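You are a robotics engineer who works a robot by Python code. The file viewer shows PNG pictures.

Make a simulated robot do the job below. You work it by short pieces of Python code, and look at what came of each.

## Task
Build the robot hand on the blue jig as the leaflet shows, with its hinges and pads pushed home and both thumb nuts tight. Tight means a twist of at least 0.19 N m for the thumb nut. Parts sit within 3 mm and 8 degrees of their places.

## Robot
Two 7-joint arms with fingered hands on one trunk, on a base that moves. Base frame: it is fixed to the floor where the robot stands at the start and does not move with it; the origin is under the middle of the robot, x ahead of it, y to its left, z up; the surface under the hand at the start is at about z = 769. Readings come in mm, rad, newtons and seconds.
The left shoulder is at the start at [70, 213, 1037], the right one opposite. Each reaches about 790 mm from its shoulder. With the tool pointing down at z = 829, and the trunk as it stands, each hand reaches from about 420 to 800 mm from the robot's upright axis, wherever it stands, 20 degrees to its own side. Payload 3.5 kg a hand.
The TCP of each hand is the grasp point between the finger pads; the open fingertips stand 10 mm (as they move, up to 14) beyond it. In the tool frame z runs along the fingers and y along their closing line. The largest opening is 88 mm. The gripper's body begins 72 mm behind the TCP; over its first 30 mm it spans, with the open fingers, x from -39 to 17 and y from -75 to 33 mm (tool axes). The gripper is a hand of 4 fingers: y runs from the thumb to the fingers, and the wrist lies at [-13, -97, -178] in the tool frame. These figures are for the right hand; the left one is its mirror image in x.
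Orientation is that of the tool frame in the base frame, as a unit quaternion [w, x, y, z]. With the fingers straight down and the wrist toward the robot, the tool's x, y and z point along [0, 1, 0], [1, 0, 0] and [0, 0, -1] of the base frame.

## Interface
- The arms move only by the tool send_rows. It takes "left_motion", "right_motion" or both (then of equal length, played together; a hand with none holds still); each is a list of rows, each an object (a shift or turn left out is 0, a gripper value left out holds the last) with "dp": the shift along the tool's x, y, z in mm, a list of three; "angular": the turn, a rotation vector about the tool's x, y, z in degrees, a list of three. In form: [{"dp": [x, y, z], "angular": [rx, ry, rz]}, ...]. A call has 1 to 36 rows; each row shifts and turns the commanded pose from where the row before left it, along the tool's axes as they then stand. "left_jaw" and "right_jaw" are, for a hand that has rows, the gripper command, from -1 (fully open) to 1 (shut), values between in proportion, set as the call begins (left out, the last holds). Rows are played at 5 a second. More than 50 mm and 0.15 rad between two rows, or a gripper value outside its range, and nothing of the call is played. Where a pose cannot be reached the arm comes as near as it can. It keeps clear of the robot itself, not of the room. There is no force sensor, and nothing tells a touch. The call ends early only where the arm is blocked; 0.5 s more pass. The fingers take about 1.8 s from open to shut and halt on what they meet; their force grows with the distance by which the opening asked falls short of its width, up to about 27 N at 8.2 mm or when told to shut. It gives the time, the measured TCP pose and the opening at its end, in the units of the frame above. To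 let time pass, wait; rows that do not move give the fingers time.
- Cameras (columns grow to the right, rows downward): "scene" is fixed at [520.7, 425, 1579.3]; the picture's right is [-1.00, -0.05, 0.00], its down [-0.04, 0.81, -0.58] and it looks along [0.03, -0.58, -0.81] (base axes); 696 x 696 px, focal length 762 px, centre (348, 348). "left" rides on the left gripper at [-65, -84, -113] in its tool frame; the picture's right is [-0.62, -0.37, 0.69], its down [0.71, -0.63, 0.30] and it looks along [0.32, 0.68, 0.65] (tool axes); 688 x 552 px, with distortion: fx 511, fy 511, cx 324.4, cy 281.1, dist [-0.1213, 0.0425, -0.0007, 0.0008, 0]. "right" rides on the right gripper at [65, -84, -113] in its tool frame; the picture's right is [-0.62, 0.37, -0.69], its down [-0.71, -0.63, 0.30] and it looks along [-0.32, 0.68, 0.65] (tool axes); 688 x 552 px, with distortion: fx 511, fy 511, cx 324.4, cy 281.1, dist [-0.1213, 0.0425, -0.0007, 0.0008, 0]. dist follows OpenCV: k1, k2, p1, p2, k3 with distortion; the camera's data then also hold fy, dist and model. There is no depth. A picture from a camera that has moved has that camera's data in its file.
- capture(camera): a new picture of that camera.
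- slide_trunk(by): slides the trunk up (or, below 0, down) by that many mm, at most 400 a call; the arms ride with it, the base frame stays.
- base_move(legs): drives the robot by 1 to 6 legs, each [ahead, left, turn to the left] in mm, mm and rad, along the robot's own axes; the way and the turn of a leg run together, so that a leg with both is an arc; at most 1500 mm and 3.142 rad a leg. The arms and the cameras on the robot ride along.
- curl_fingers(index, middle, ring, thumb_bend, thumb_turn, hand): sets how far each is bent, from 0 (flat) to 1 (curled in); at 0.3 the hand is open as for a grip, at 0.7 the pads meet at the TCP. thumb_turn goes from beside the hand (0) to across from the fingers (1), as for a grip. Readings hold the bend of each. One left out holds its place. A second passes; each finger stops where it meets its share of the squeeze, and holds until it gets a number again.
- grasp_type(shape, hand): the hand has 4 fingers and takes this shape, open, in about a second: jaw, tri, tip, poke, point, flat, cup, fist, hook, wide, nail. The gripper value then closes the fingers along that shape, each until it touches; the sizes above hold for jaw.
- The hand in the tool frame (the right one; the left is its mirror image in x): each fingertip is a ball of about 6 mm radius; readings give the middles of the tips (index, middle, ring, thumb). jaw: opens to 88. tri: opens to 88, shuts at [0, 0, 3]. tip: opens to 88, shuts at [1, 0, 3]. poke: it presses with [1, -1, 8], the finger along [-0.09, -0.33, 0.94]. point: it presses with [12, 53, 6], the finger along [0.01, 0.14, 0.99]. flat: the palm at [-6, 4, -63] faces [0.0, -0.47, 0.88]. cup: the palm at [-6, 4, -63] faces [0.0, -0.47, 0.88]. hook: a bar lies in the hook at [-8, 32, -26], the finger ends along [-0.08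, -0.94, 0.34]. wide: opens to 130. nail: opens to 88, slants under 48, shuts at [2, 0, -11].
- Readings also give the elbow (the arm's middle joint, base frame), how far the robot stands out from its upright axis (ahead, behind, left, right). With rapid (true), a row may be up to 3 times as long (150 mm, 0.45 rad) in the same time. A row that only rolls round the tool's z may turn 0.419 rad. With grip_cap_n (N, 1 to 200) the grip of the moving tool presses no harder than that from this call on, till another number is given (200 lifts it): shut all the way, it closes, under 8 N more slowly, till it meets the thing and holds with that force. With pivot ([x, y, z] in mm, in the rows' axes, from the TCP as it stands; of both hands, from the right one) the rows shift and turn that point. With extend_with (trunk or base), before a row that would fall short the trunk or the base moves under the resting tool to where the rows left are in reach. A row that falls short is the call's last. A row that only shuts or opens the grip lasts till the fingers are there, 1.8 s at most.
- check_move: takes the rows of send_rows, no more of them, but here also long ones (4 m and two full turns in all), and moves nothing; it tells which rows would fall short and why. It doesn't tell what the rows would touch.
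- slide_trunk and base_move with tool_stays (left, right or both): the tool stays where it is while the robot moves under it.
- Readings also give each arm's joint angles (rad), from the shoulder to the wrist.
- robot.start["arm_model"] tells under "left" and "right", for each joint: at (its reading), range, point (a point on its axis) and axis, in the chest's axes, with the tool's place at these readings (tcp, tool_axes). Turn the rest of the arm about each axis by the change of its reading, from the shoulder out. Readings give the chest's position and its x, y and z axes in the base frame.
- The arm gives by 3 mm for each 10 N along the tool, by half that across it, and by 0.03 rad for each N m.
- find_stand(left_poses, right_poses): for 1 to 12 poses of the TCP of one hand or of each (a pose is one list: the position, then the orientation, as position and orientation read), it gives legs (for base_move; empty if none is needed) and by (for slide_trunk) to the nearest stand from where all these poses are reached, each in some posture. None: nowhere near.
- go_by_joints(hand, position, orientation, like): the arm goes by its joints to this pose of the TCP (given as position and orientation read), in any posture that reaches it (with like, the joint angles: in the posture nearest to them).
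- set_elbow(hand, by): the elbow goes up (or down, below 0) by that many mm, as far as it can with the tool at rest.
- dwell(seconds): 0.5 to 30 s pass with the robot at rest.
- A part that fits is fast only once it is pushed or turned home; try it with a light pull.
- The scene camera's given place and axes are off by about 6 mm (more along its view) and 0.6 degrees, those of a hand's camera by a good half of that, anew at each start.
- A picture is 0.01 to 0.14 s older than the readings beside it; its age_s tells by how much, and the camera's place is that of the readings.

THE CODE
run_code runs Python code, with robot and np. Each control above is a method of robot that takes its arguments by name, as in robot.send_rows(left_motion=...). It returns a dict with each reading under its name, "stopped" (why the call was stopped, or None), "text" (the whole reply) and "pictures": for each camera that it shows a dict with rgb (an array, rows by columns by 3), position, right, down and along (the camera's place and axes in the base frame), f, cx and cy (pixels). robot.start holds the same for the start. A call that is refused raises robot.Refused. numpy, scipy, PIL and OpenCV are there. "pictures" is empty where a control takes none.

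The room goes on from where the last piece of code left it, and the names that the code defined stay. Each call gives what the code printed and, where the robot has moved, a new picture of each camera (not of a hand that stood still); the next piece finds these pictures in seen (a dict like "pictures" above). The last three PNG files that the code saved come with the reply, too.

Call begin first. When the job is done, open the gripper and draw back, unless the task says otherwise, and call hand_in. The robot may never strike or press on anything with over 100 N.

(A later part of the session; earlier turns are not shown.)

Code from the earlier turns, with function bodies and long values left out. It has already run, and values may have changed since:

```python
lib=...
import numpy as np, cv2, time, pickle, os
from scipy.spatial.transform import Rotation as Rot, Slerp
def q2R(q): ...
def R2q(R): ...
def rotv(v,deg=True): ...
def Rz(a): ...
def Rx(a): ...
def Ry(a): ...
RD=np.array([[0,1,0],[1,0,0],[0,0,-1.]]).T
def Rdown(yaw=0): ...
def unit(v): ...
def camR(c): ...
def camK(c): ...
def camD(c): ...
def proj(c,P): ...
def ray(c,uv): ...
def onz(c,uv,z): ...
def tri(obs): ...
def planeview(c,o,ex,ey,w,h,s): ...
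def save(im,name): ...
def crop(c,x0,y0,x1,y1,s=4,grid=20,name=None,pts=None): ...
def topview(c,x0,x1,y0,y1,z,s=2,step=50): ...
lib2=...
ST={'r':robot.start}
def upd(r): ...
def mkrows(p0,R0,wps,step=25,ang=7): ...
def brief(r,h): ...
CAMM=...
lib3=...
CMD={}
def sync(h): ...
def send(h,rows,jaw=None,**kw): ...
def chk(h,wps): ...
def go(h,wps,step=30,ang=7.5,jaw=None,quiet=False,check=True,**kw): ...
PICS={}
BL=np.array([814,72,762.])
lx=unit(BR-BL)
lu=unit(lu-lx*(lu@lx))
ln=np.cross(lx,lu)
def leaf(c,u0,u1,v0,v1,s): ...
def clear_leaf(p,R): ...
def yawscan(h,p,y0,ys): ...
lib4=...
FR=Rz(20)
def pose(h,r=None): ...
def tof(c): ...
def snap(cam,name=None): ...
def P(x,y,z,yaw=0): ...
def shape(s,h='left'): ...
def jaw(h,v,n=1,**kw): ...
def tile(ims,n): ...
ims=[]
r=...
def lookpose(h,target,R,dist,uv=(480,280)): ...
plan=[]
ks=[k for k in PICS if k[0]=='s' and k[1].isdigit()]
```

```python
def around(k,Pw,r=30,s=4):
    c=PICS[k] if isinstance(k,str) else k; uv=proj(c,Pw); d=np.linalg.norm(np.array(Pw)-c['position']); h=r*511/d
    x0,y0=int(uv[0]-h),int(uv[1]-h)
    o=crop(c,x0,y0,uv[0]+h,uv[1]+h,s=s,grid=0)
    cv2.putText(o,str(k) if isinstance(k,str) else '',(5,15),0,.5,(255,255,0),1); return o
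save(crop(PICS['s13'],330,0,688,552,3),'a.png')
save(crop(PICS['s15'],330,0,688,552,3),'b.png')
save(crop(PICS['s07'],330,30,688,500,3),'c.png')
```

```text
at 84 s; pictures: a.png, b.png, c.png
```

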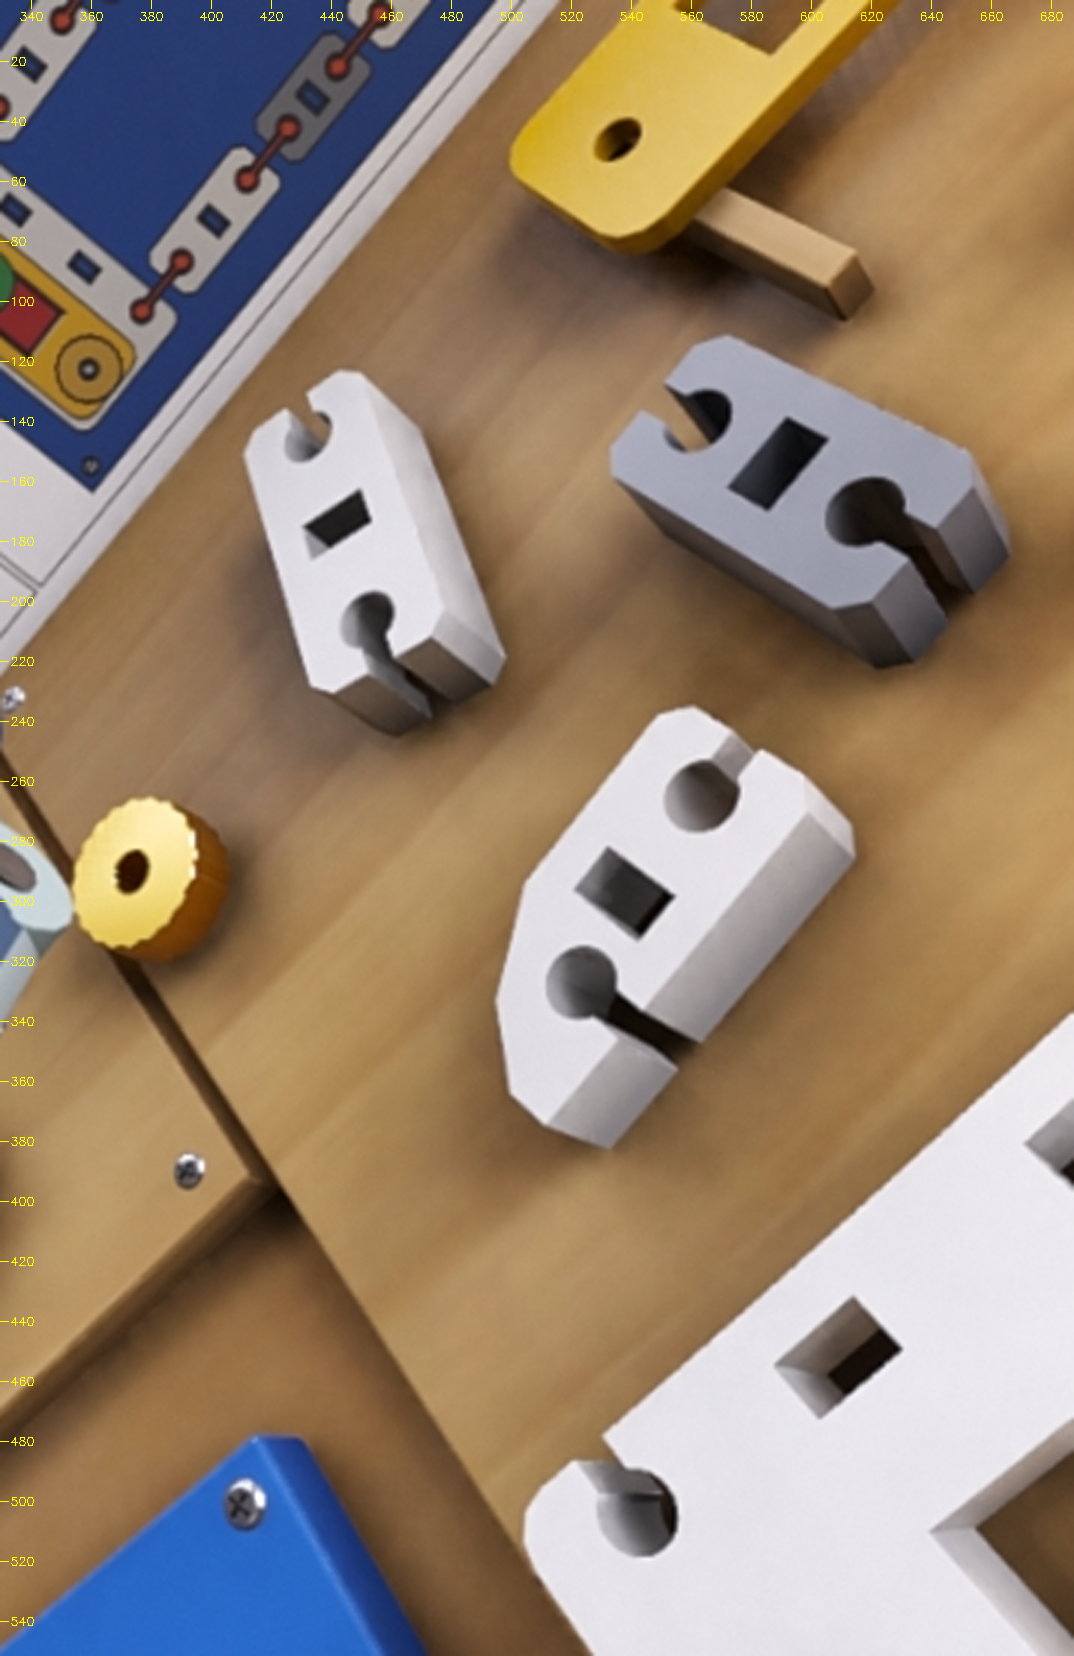

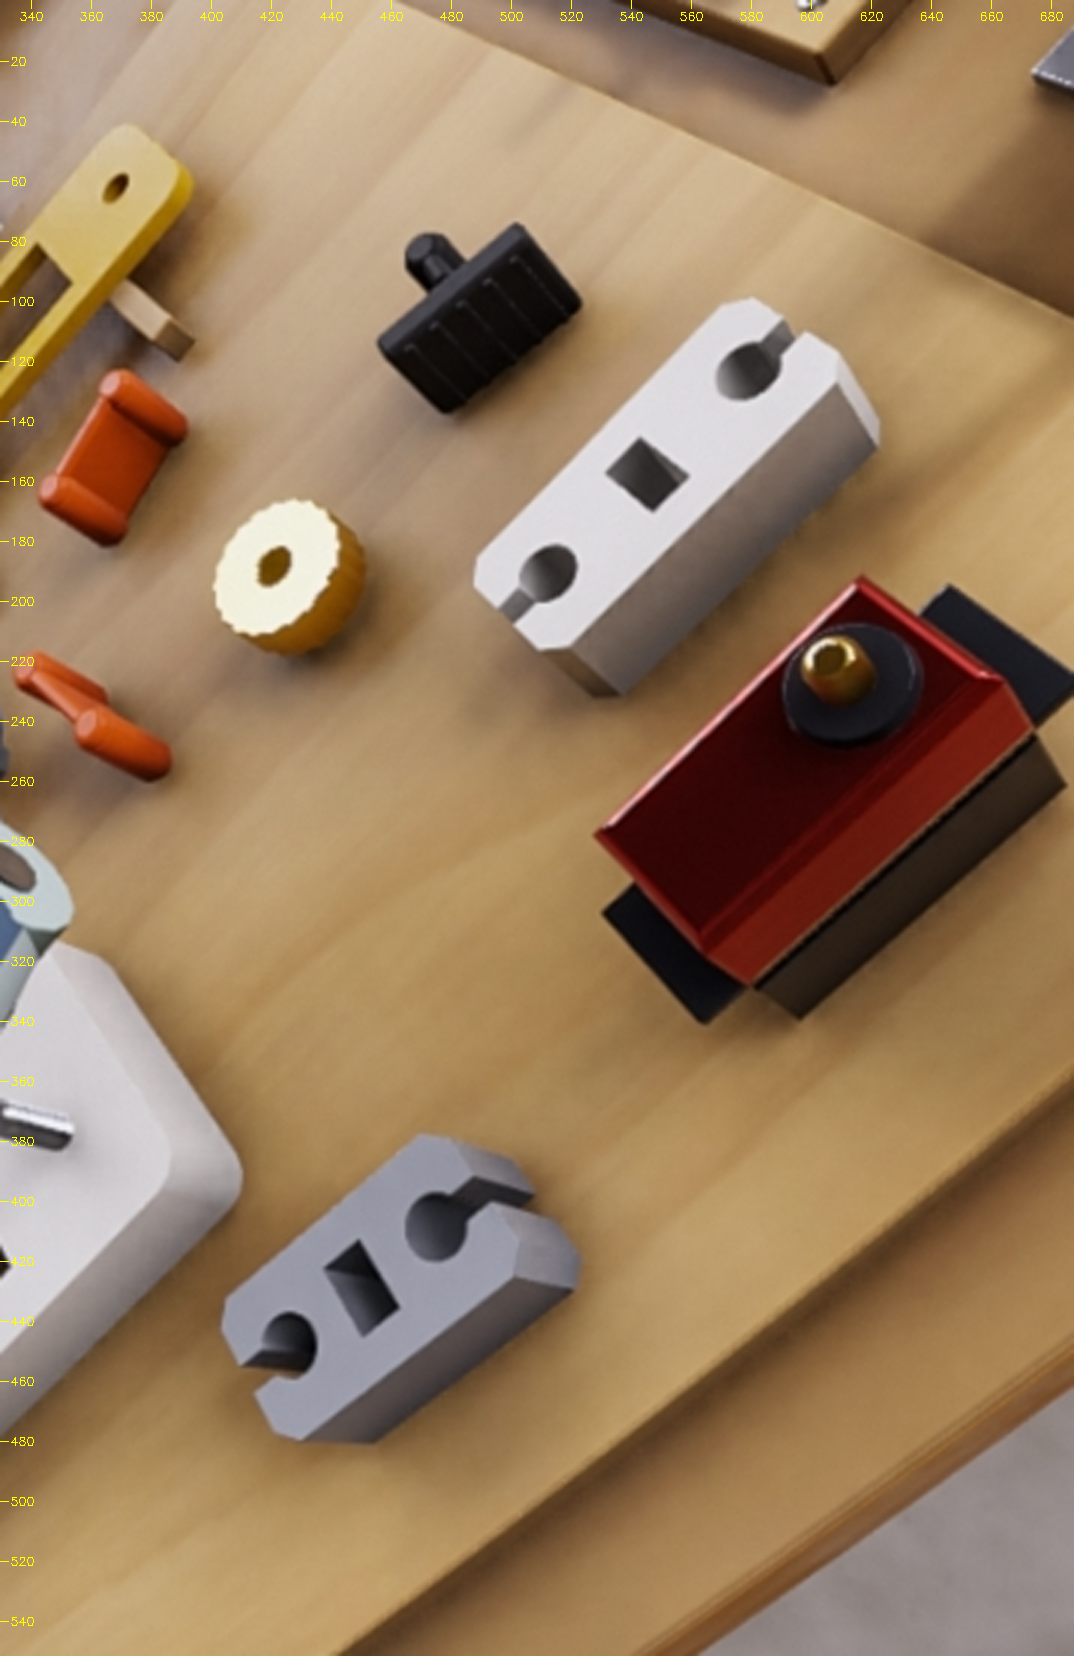

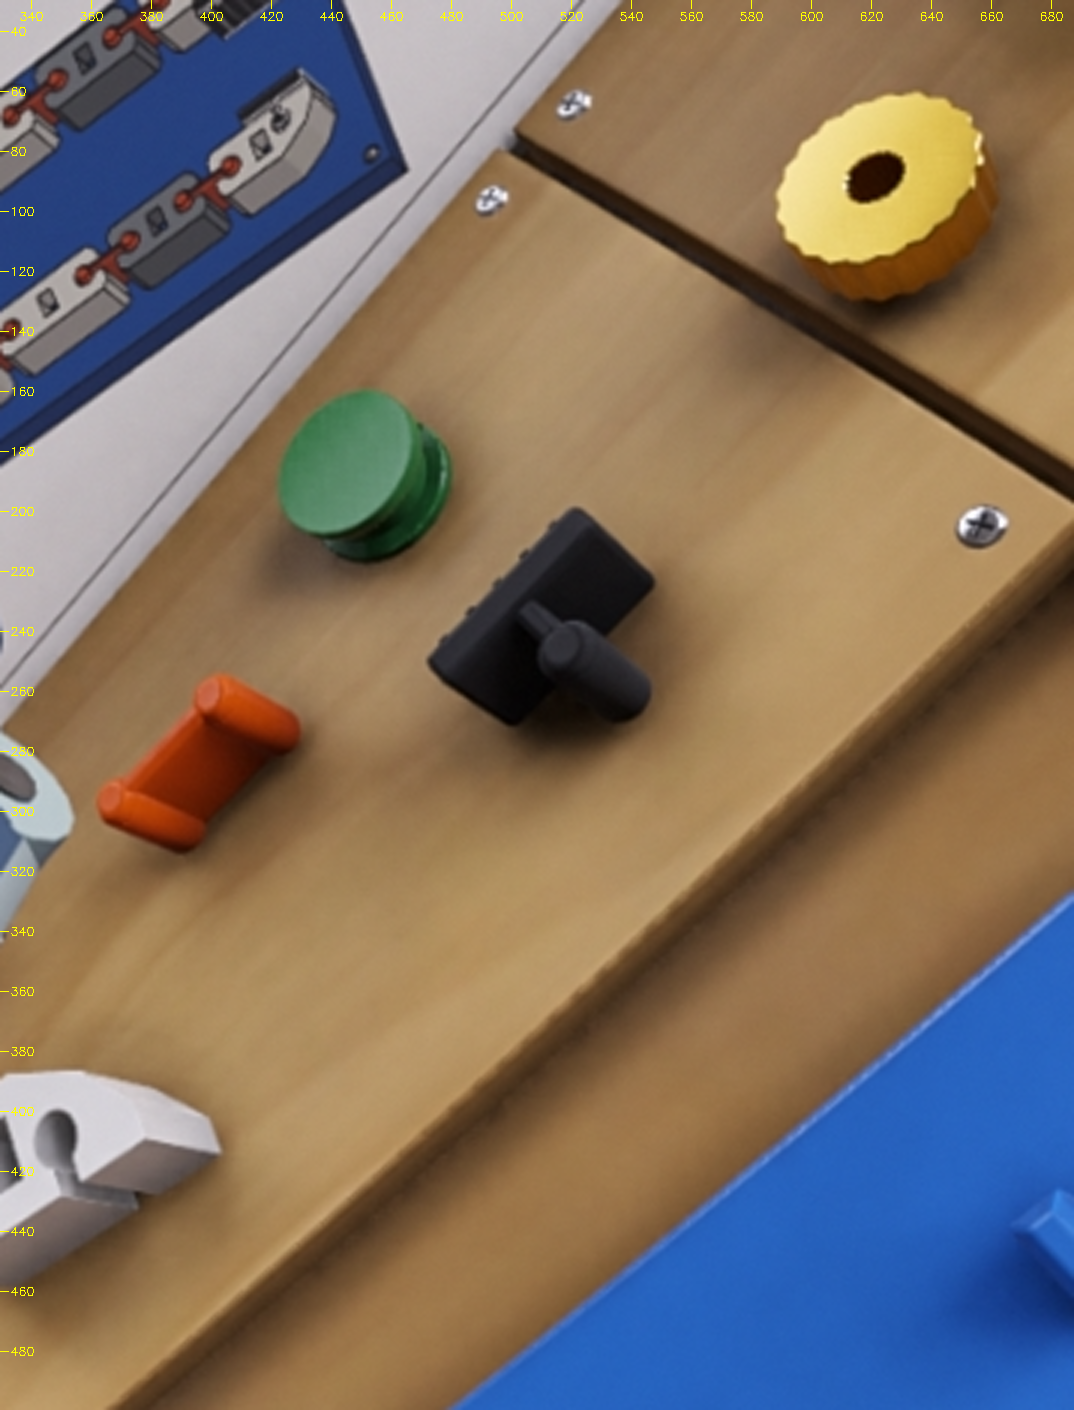

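```python
save(crop(PICS['s00'],400,100,688,340,5),'a.png')
save(crop(PICS['s14'],330,60,688,400,4),'b.png')
save(crop(PICS['s17'],300,0,688,552,3),'c.png')
```

```text
at 84 s; pictures: a.png, b.png, c.png
```

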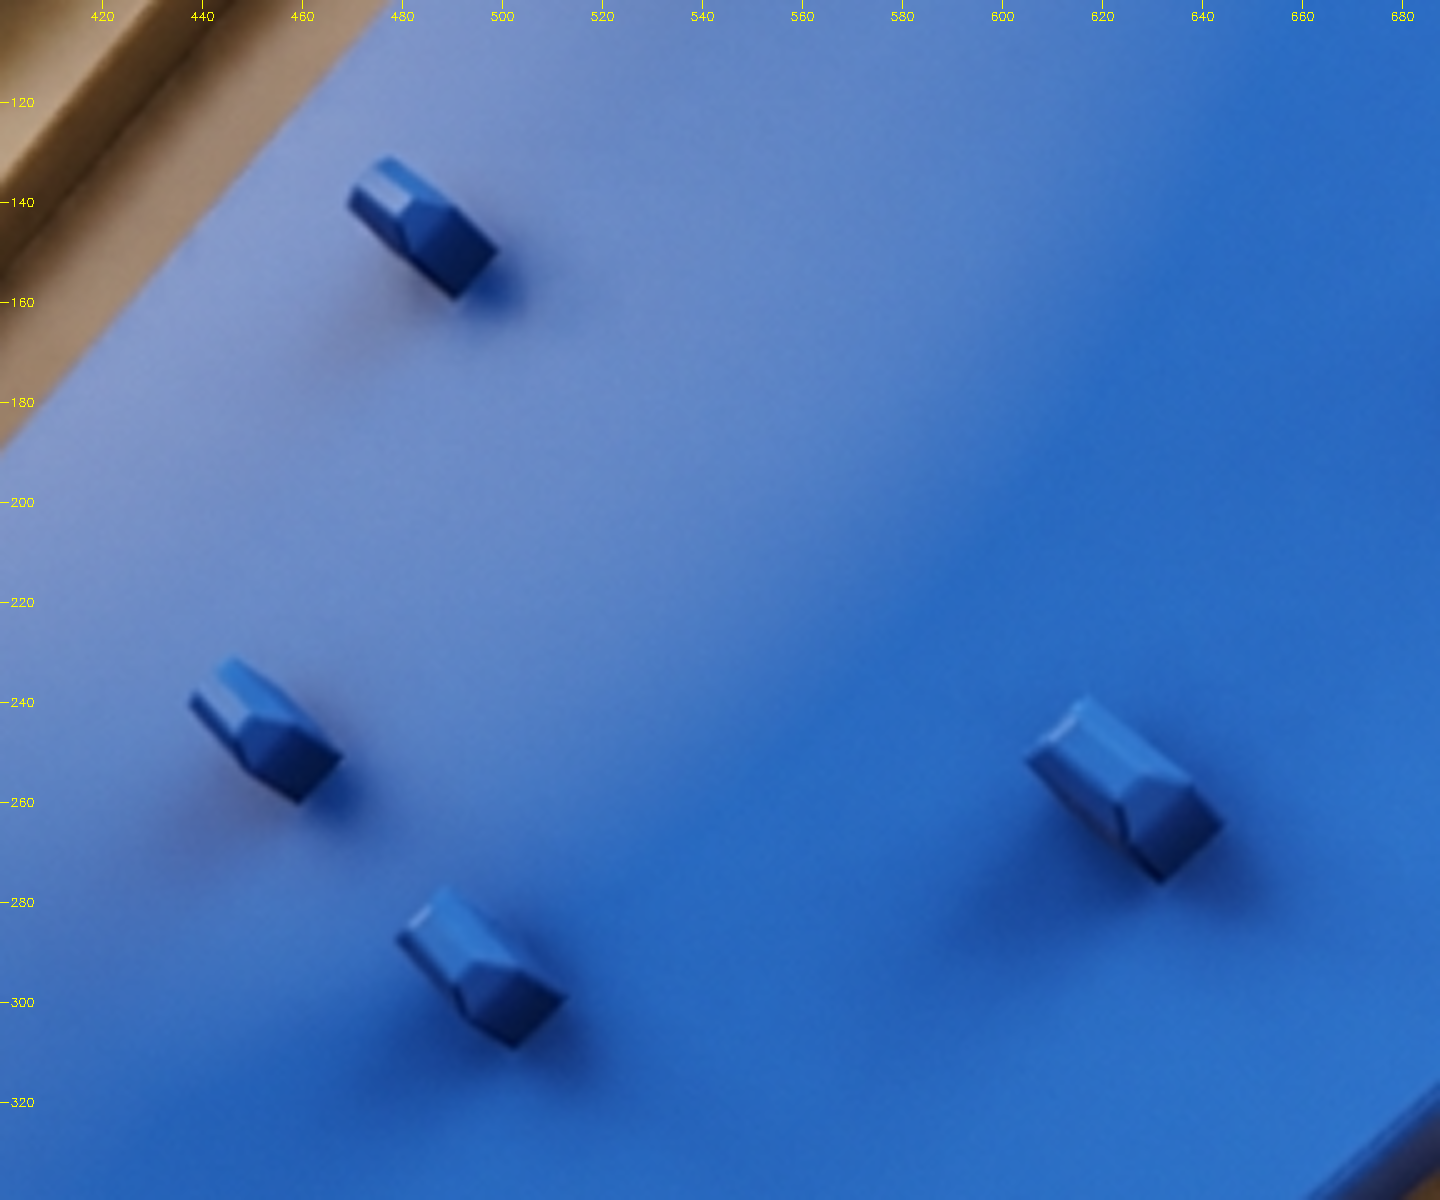

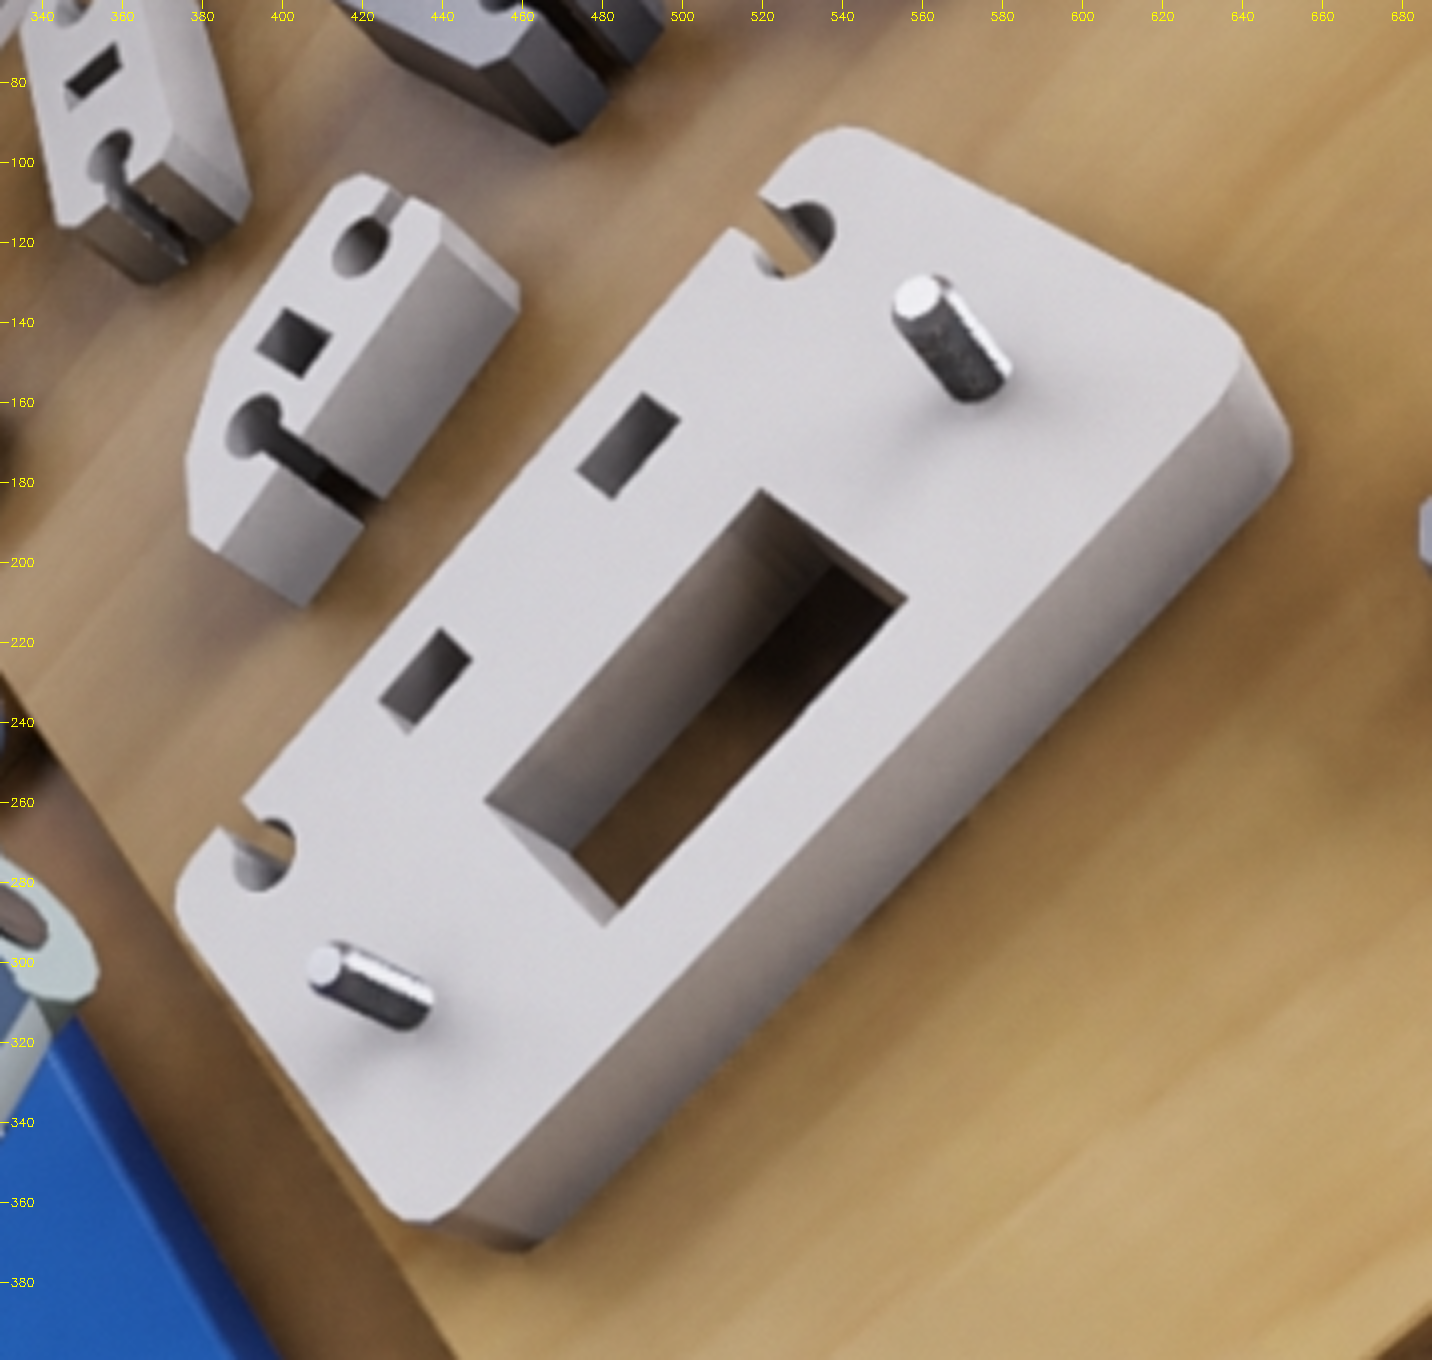

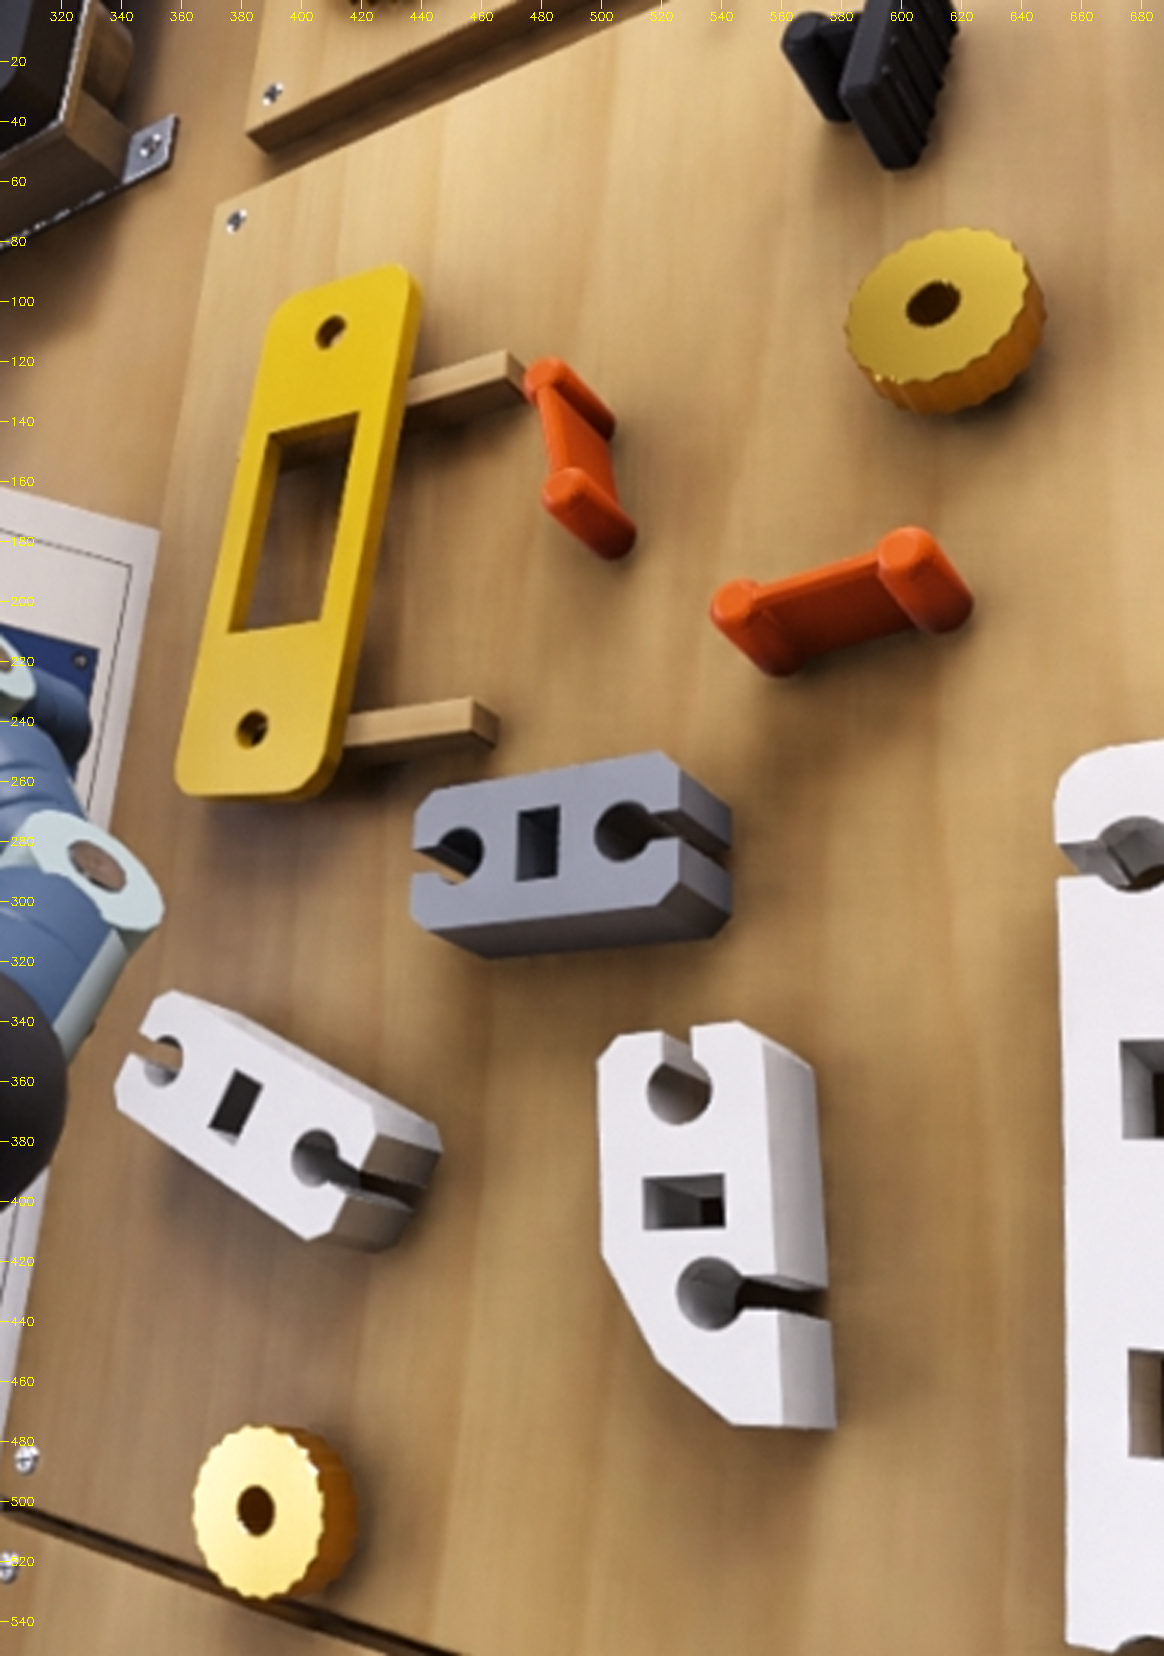

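```python
from scipy.optimize import least_squares
from scipy.sparse import lil_matrix
BLw=FR@BL; lxw=FR@lx; luw=FR@lu; lnw=FR@ln
# hand mask for survey views: pixels with low variance
ks=[k for k in PICS if k[0]=='s' and k[1].isdigit()]
HM=np.zeros((552,688),np.uint8)
cv2.fillPoly(HM,[np.array([(0,255),(90,195),(170,185),(260,183),(338,225),(360,300),(330,380),(270,435),(220,475),(120,465),(110,551),(0,551)])],1)
HJ=np.zeros((552,688),np.uint8)
cv2.fillPoly(HJ,[np.array([(0,255),(90,195),(170,185),(260,212),(335,250),(330,290),(280,340),(345,445),(430,480),(485,551),(0,551)])],1)
for k in ks: PICS[k]['mask']=HM
for k in ['L2','L3','L4','L5']: PICS[k]['mask']=HJ
views=ks+['L2','L3','L4','L5']
SL=2.0
def leafw(c,img=None):
    cc=dict(c); 
    if img is not None: cc['rgb']=img
    return planeview(cc,BLw+lxw*210+luw*150,lxw,-luw,420,300,SL)
def leafpt(xy): return BLw+np.outer((xy[:,0]+.5)/SL,lxw)+np.outer(300-(xy[:,1]+.5)/SL,luw)
sift=cv2.SIFT_create(contrastThreshold=0.03)
FE={}
for k in views:
    c=PICS[k]; g=cv2.cvtColor(leafw(c),cv2.COLOR_RGB2GRAY)
    m=leafw(c,((1-c['mask'])*255).astype(np.uint8))
    # only in the fov proper
    U,V=np.meshgrid(np.arange(840),np.arange(600)); Pp=leafpt(np.c_[U.ravel(),V.ravel()]); X=(Pp-c['position'])@camR(c)
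    m[((np.hypot(X[:,0],X[:,1])>X[:,2]*1.1)).reshape(600,840)]=0
    m=cv2.erode((m>250).astype(np.uint8),np.ones((21,21))); m[-25:]=0
    kp,de=sift.detectAndCompute(g,m)
    FE[k]=(g,m,np.array([p.pt for p in kp]).reshape(-1,2),de); print(k,len(kp),end='; ')
```

```text
s00 127; s01 635; s02 1192; s03 156; s04 46; s06 187; s07 573; s08 265; s09 0; s10 151; s11 931; s12 231; s13 484; s14 863; s15 903; s16 305; s17 254; s18 5; s19 117; s20 862; s21 503; s22 1669; s23 1076; L2 1117; L3 1983; L4 1582; L5 1007;
at 84 s; pictures: none, as the robot has not moved
```

```python
bf=cv2.BFMatcher()
def match(a,b):
    if len(FE[a][2])<20 or len(FE[b][2])<20: return np.zeros((0,2),int)
    pa,pb=FE[a][2],FE[b][2]
    D=np.linalg.norm(pa[:,None]-pb[None],axis=2)<30
    ms=bf.knnMatch(FE[a][3],FE[b][3],k=2,mask=D.astype(np.uint8))
    g=np.array([(m[0].queryIdx,m[0].trainIdx) for m in ms if len(m)==2 and m[0].distance<0.7*m[1].distance and m[0].distance<220]).reshape(-1,2)
    if len(g)<15: return np.zeros((0,2),int)
    H,inl=cv2.findHomography(pa[g[:,0]],pb[g[:,1]],cv2.RANSAC,1.2)
    if H is None or inl.sum()<15: return np.zeros((0,2),int)
    return g[inl.ravel()>0]
par={}
def find(x):
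    while par.setdefault(x,x)!=x:
        par[x]=par[par[x]]; x=par[x]
    return x
for i,a in enumerate(views):
    for b in views[i+1:]:
        for p_,q_ in match(a,b): par[find((a,int(p_)))]=find((b,int(q_)))
tr={}
for x in list(par): tr.setdefault(find(x),[]).append(x)
tracks=[t for t in tr.values() if len(t)>=4 and len(set(v for v,_ in t))==len(t)]
print(len(tracks))
from collections import Counter
cnt=Counter(v for t in tracks for v,_ in t); print(cnt)
vs=[v for v in views if cnt[v]>=12]
ob=[(vs.index(v),j,proj(PICS[v],leafpt(FE[v][2][[i]])[0])) for j,t in enumerate(tracks) for v,i in t if v in vs]
oi=np.array([o[0] for o in ob]); oj=np.array([o[1] for o in ob]); ouv=np.array([o[2] for o in ob])
X0=np.array([np.mean([leafpt(FE[v][2][[i]])[0] for v,i in t],0) for t in tracks])
ab0=np.c_[(X0-BLw)@lxw,(X0-BLw)@luw]
RAWp=np.array([PICS[v]['raw'][0] for v in vs]); RAWR=np.array([PICS[v]['raw'][1] for v in vs])
def pcam(X,f=511,cx=324.4,cy=281.1):
    x=X[:,0]/X[:,2]; y=X[:,1]/X[:,2]; k1,k2,p1,p2=-0.1213,0.0425,-0.0007,0.0008; r2=x*x+y*y; g=1+k1*r2+k2*r2*r2
    return np.c_[f*(x*g+2*p1*x*y+p2*(r2+2*x*x))+cx,f*(y*g+p1*(r2+2*y*y)+2*p2*x*y)+cy]
nv=len(vs)
def unpack(x):
    he=x[:6]; pl=x[6:9]; dv=x[9:9+6*nv].reshape(nv,6); ab=x[9+6*nv:].reshape(-1,2)
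    Rc=Rot.from_rotvec(np.radians(dv[:,3:])).as_matrix()@RAWR@rotv(he[3:]); pc=RAWp+RAWR@he[:3]+dv[:,:3]
    X=BLw+ab[:,:1]*lxw+ab[:,1:]*luw+(pl[0]+pl[1]*(ab[:,:1]-210)/100+pl[2]*(ab[:,1:]-150)/100)*lnw
    return he,dv,Rc,pc,X
def res(x):
    he,dv,Rc,pc,X=unpack(x)
    r=(pcam(np.einsum('nji,nj->ni',Rc[oi],X[oj]-pc[oi]))-ouv)/0.3
    r=r*(1/(1+(r**2).sum(1)/4)**.25)[:,None]
    return np.r_[r.ravel(),(dv/np.array([.8,.8,.8,.1,.1,.1])).ravel(),he/np.array([4,4,4,.5,.5,.5])]
x0=np.r_[np.zeros(9+6*nv),ab0.ravel()]
J=lil_matrix((2*len(ob)+6*nv+6,len(x0)),dtype=int)
for n,(i,j,_) in enumerate(ob):
    J[2*n:2*n+2,:9]=1; J[2*n:2*n+2,9+6*i:15+6*i]=1; J[2*n:2*n+2,9+6*nv+2*j:11+6*nv+2*j]=1
for i in range(6*nv): J[2*len(ob)+i,9+i]=1
for i in range(6): J[2*len(ob)+6*nv+i,i]=1
from scipy.optimize._numdiff import approx_derivative, group_columns
import scipy.sparse as sp, scipy.sparse.linalg as spl
def gn(res,x,J,it=12):
    J=J.tocsr(); gr=group_columns(J)
    for _ in range(it):
        r=res(x); A=approx_derivative(res,x,method='2-point',abs_step=1e-5,sparsity=(J,gr))
        dx=spl.spsolve((A.T@A+1e-6*sp.eye(len(x))).tocsc(),-A.T@r); x=x+dx*0.9
    return x,A
t0=time.time(); x,A=gn(res,x0,J,20); print(time.time()-t0)
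he,dv,Rc,pc,X=unpack(x); print('he',he,'plane',x[6:9])
e=pcam(np.einsum('nji,nj->ni',Rc[oi],X[oj]-pc[oi]))-ouv; print('med err',np.median(np.linalg.norm(e,axis=1)))
for i,v in enumerate(vs): print(v,cnt[v],dv[i])
print(dv.std(0))
```

```text
1334
Counter({'L3': 893, 'L4': 749, 'L5': 548, 's23': 487, 's22': 486, 's02': 476, 'L2': 450, 's15': 448, 's14': 442, 's20': 379, 's21': 320, 's11': 304, 's13': 294, 's07': 286, 's01': 256, 's08': 108, 's12': 99, 's16': 88, 's06': 87, 's10': 81, 's19': 57, 's00': 51, 's03': 51, 's17': 49, 's04': 26})
4.908758640289307
he [-1.33 -1.19  6.19 -0.36 -0.35 -0.05] plane [-2.46 -0.95 -2.87]
med err 0.11738896146298028
s00 51 [-0.2   0.    0.04 -0.02  0.    0.02]
s01 256 [-0.76 -0.58 -0.09  0.05  0.03 -0.04]
s02 476 [-0.91  0.04  0.01  0.08  0.02  0.05]
s03 51 [ 0.11 -0.73 -0.17 -0.01 -0.   -0.05]
s04 26 [ 0.14  0.27 -0.25  0.04  0.01  0.03]
s06 87 [ 0.95 -0.66 -1.22 -0.06  0.02 -0.03]
s07 286 [ 0.48  0.07  0.24  0.07 -0.01  0.  ]
s08 108 [ 0.32  0.66 -1.26 -0.06  0.07  0.01]
s10 81 [ 0.05  0.53  0.76  0.01 -0.06  0.05]
s11 304 [-1.13  0.27  0.6   0.01  0.05  0.07]
s12 99 [-0.21 -0.4   0.91  0.03 -0.03  0.04]
s13 294 [ 0.16 -1.28 -0.09 -0.   -0.04 -0.09]
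s14 442 [-0.04 -0.21  0.55 -0.05 -0.03  0.08]
s15 448 [ 0.04  1.16  0.1   0.05 -0.05 -0.  ]
s16 88 [-0.08 -0.11  0.    0.01  0.   -0.01]
s17 49 [ 0.52 -0.33  0.05 -0.01 -0.03 -0.03]
s19 57 [ 0.25 -0.06  0.6  -0.03 -0.03  0.01]
s20 379 [-0.24  0.62  0.24 -0.01 -0.08  0.02]
s21 320 [-0.37 -0.86  0.33 -0.03  0.03 -0.01]
s22 486 [-0.49  0.82 -0.29  0.03 -0.06 -0.05]
s23 487 [ 1.16 -0.65 -0.18  0.06  0.08  0.  ]
L2 450 [ 0.09  0.24 -0.88 -0.05 -0.01 -0.02]
L3 893 [ 0.51  0.16 -0.18  0.   -0.05 -0.01]
L4 749 [-0.4   0.56 -0.05 -0.06  0.01  0.01]
L5 548 [0.07 0.46 0.3  0.03 0.07 0.05]
[0.51 0.58 0.52 0.04 0.04 0.04]
at 84 s; pictures: none, as the robot has not moved
```

```python
HE={'left':he.copy(),'right':np.zeros(6)}
def setcam(c,p,R):
    c['position']=np.array(p,float); c['right'],c['down'],c['along']=R[:,0],R[:,1],R[:,2]; return c
def fixcam(c):
    if c.get('cam') in HE:
        h=HE[c['cam']]; p,R=c['raw']; setcam(c,p+R@h[:3],R@rotv(h[3:]))
    return c
for k in PICS: fixcam(PICS[k])
for i,v in enumerate(vs): setcam(PICS[v],pc[i],Rc[i])
LEAF=dict(X=X.copy(),obs={v:(oj[oi==i],ouv[oi==i]) for i,v in enumerate(vs)})
def T(*a):
    Pp,e=tri([(PICS[a[i]],a[i+1]) for i in range(0,len(a),2)]); print(Pp,e); return Pp
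T('s13',(532.3,282.3),'s14',(401.3,136.7),'s17',(514.3,392.5))
T('s13',(532.7,382.3),'s14',(405.3,210.7),'s17',(578,475.5))
T('s13',(511.7,374.7),'s14',(384.3,197.3),'s17',(559.5,474.7))
T('s13',(588,454.3),'s14',(424.3,234.7))
T('s13',(640,510),'s14',(450.5,259.7))
T('s13',(392.5,390),'s07',(656.5,205))
T('s13',(373.5,290),'s07',(621.3,88.5),'s17',(384.7,503))
for z in (780,):
    save(np.vstack([topview(PICS['s21'],480,720,-110,130,z,3.5,20),topview(PICS['s18'],440,680,-110,130,z,3.5,20)]),'a.png')
    save(topview(PICS['s10'],430,740,130,400,769,4,20),'b.png')
```

```text
[614.26  54.31 786.56] [array([0. , 0.2]), array([-0.1,  0.2]), array([-0.2, -0.3])]
[593.91  80.56 770.  ] [array([-0.4, -0. ]), array([-0.2,  0.6]), array([ 0. , -1.1])]
[594.4   80.88 786.56] [array([-0.5, -0.5]), array([-0.3,  0.7]), array([ 0.4, -1. ])]
[558.93  77.44 786.97] [array([-0.1,  0. ]), array([ 0., -0.])]
[539.15  75.81 787.08] [array([-0.1,  0.1]), array([ 0.1, -0.1])]
[633.28 131.73 769.51] [array([-0.1, -0.2]), array([0.2, 0.2])]
[669.43 107.44 783.51] [array([-0.2,  0.2]), array([-0.2,  0. ]), array([ 0.2, -0.3])]
at 84 s; pictures: a.png, b.png
```

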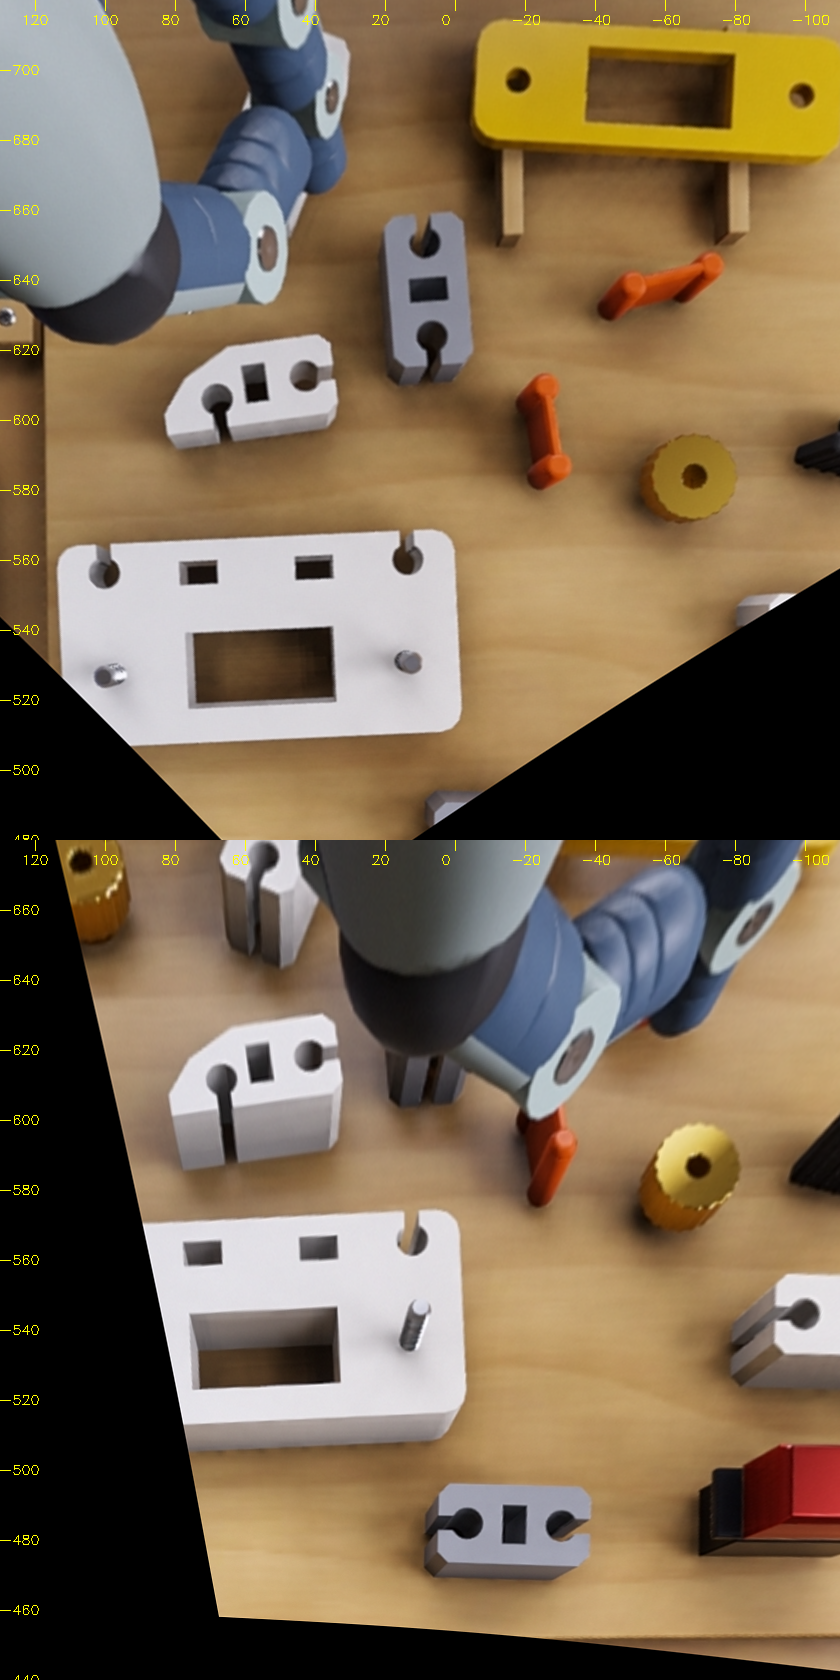

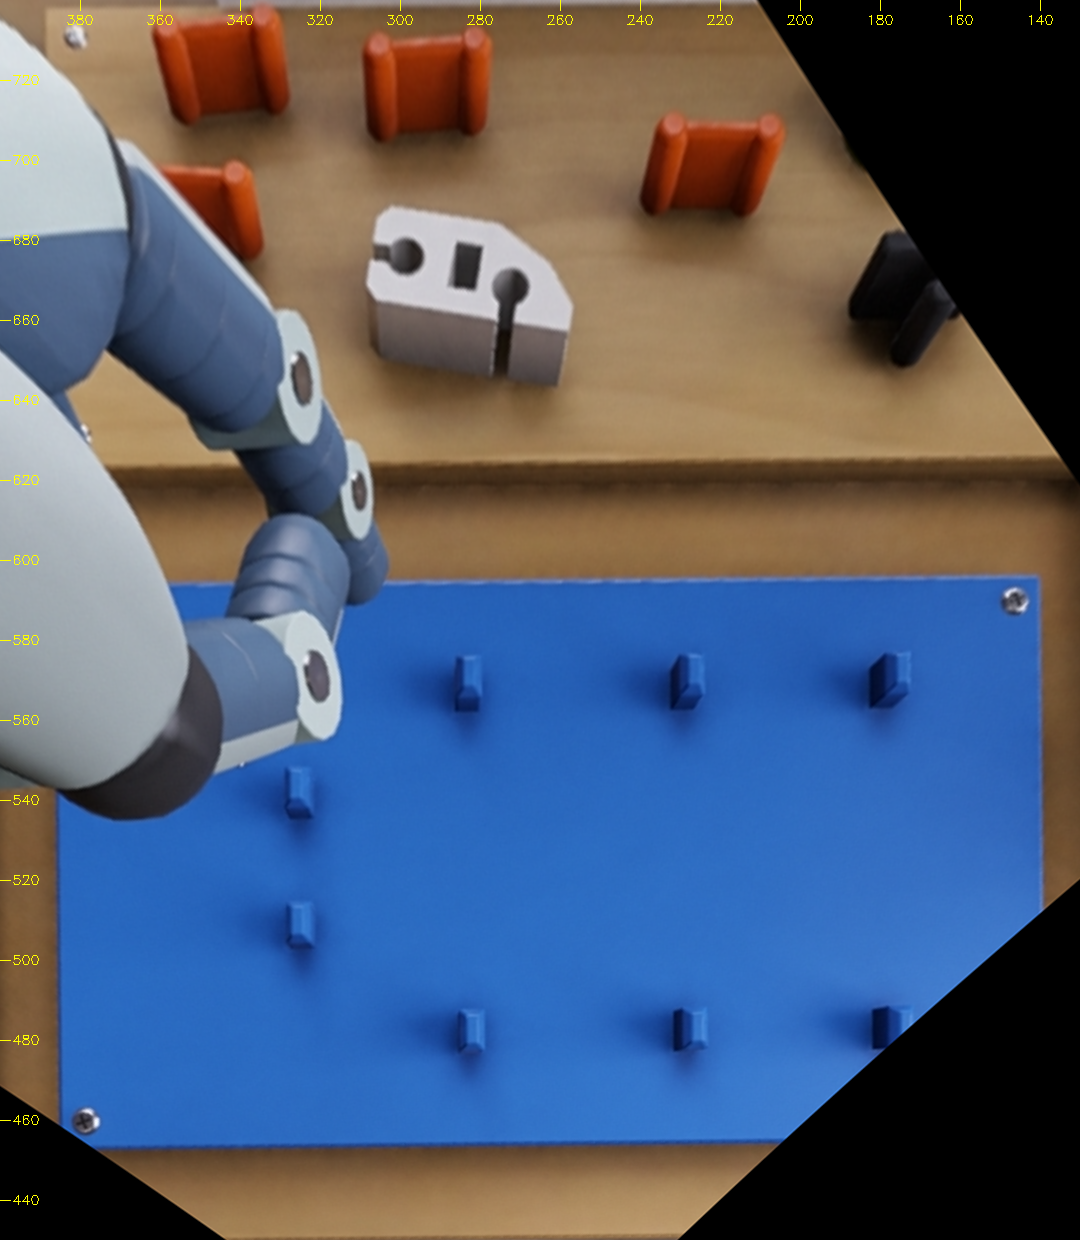

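```python
def tv(k,x,y,z,hx=30,hy=30,s=8,step=10):
    c=PICS[k] if isinstance(k,str) else k
    o=topview(c,x-hx,x+hx,y-hy,y+hy,z,s,step)
    if isinstance(k,str): cv2.putText(o,k,(o.shape[1]-60,o.shape[0]-8),0,.5,(255,255,0),1)
    return o
z=786.8
save(tile([tv('s13',612,56,z),tv('s13',635,8,z),tv('s13',672,55,z),tv('s18',478,-15,z),tv('s18',533,-108,z),tv('s06',660,281,z)],3),'a.png')
save(np.vstack([tv('s14',537,55,z,35,65,9),tv('s20',537,55,z,35,65,9)]),'b.png')
T('s15',(527.5,277.7),'s18',(532,55))
save(tile([crop(PICS['s18'],500,10,620,180,5),crop(PICS['s15'],510,180,688,350,5)],2),'c.png')
```

```text
[478.97 -78.23 836.16] [array([-3.6, -4.5]), array([5. , 0.2])]
at 84 s; pictures: a.png, b.png, c.png
```

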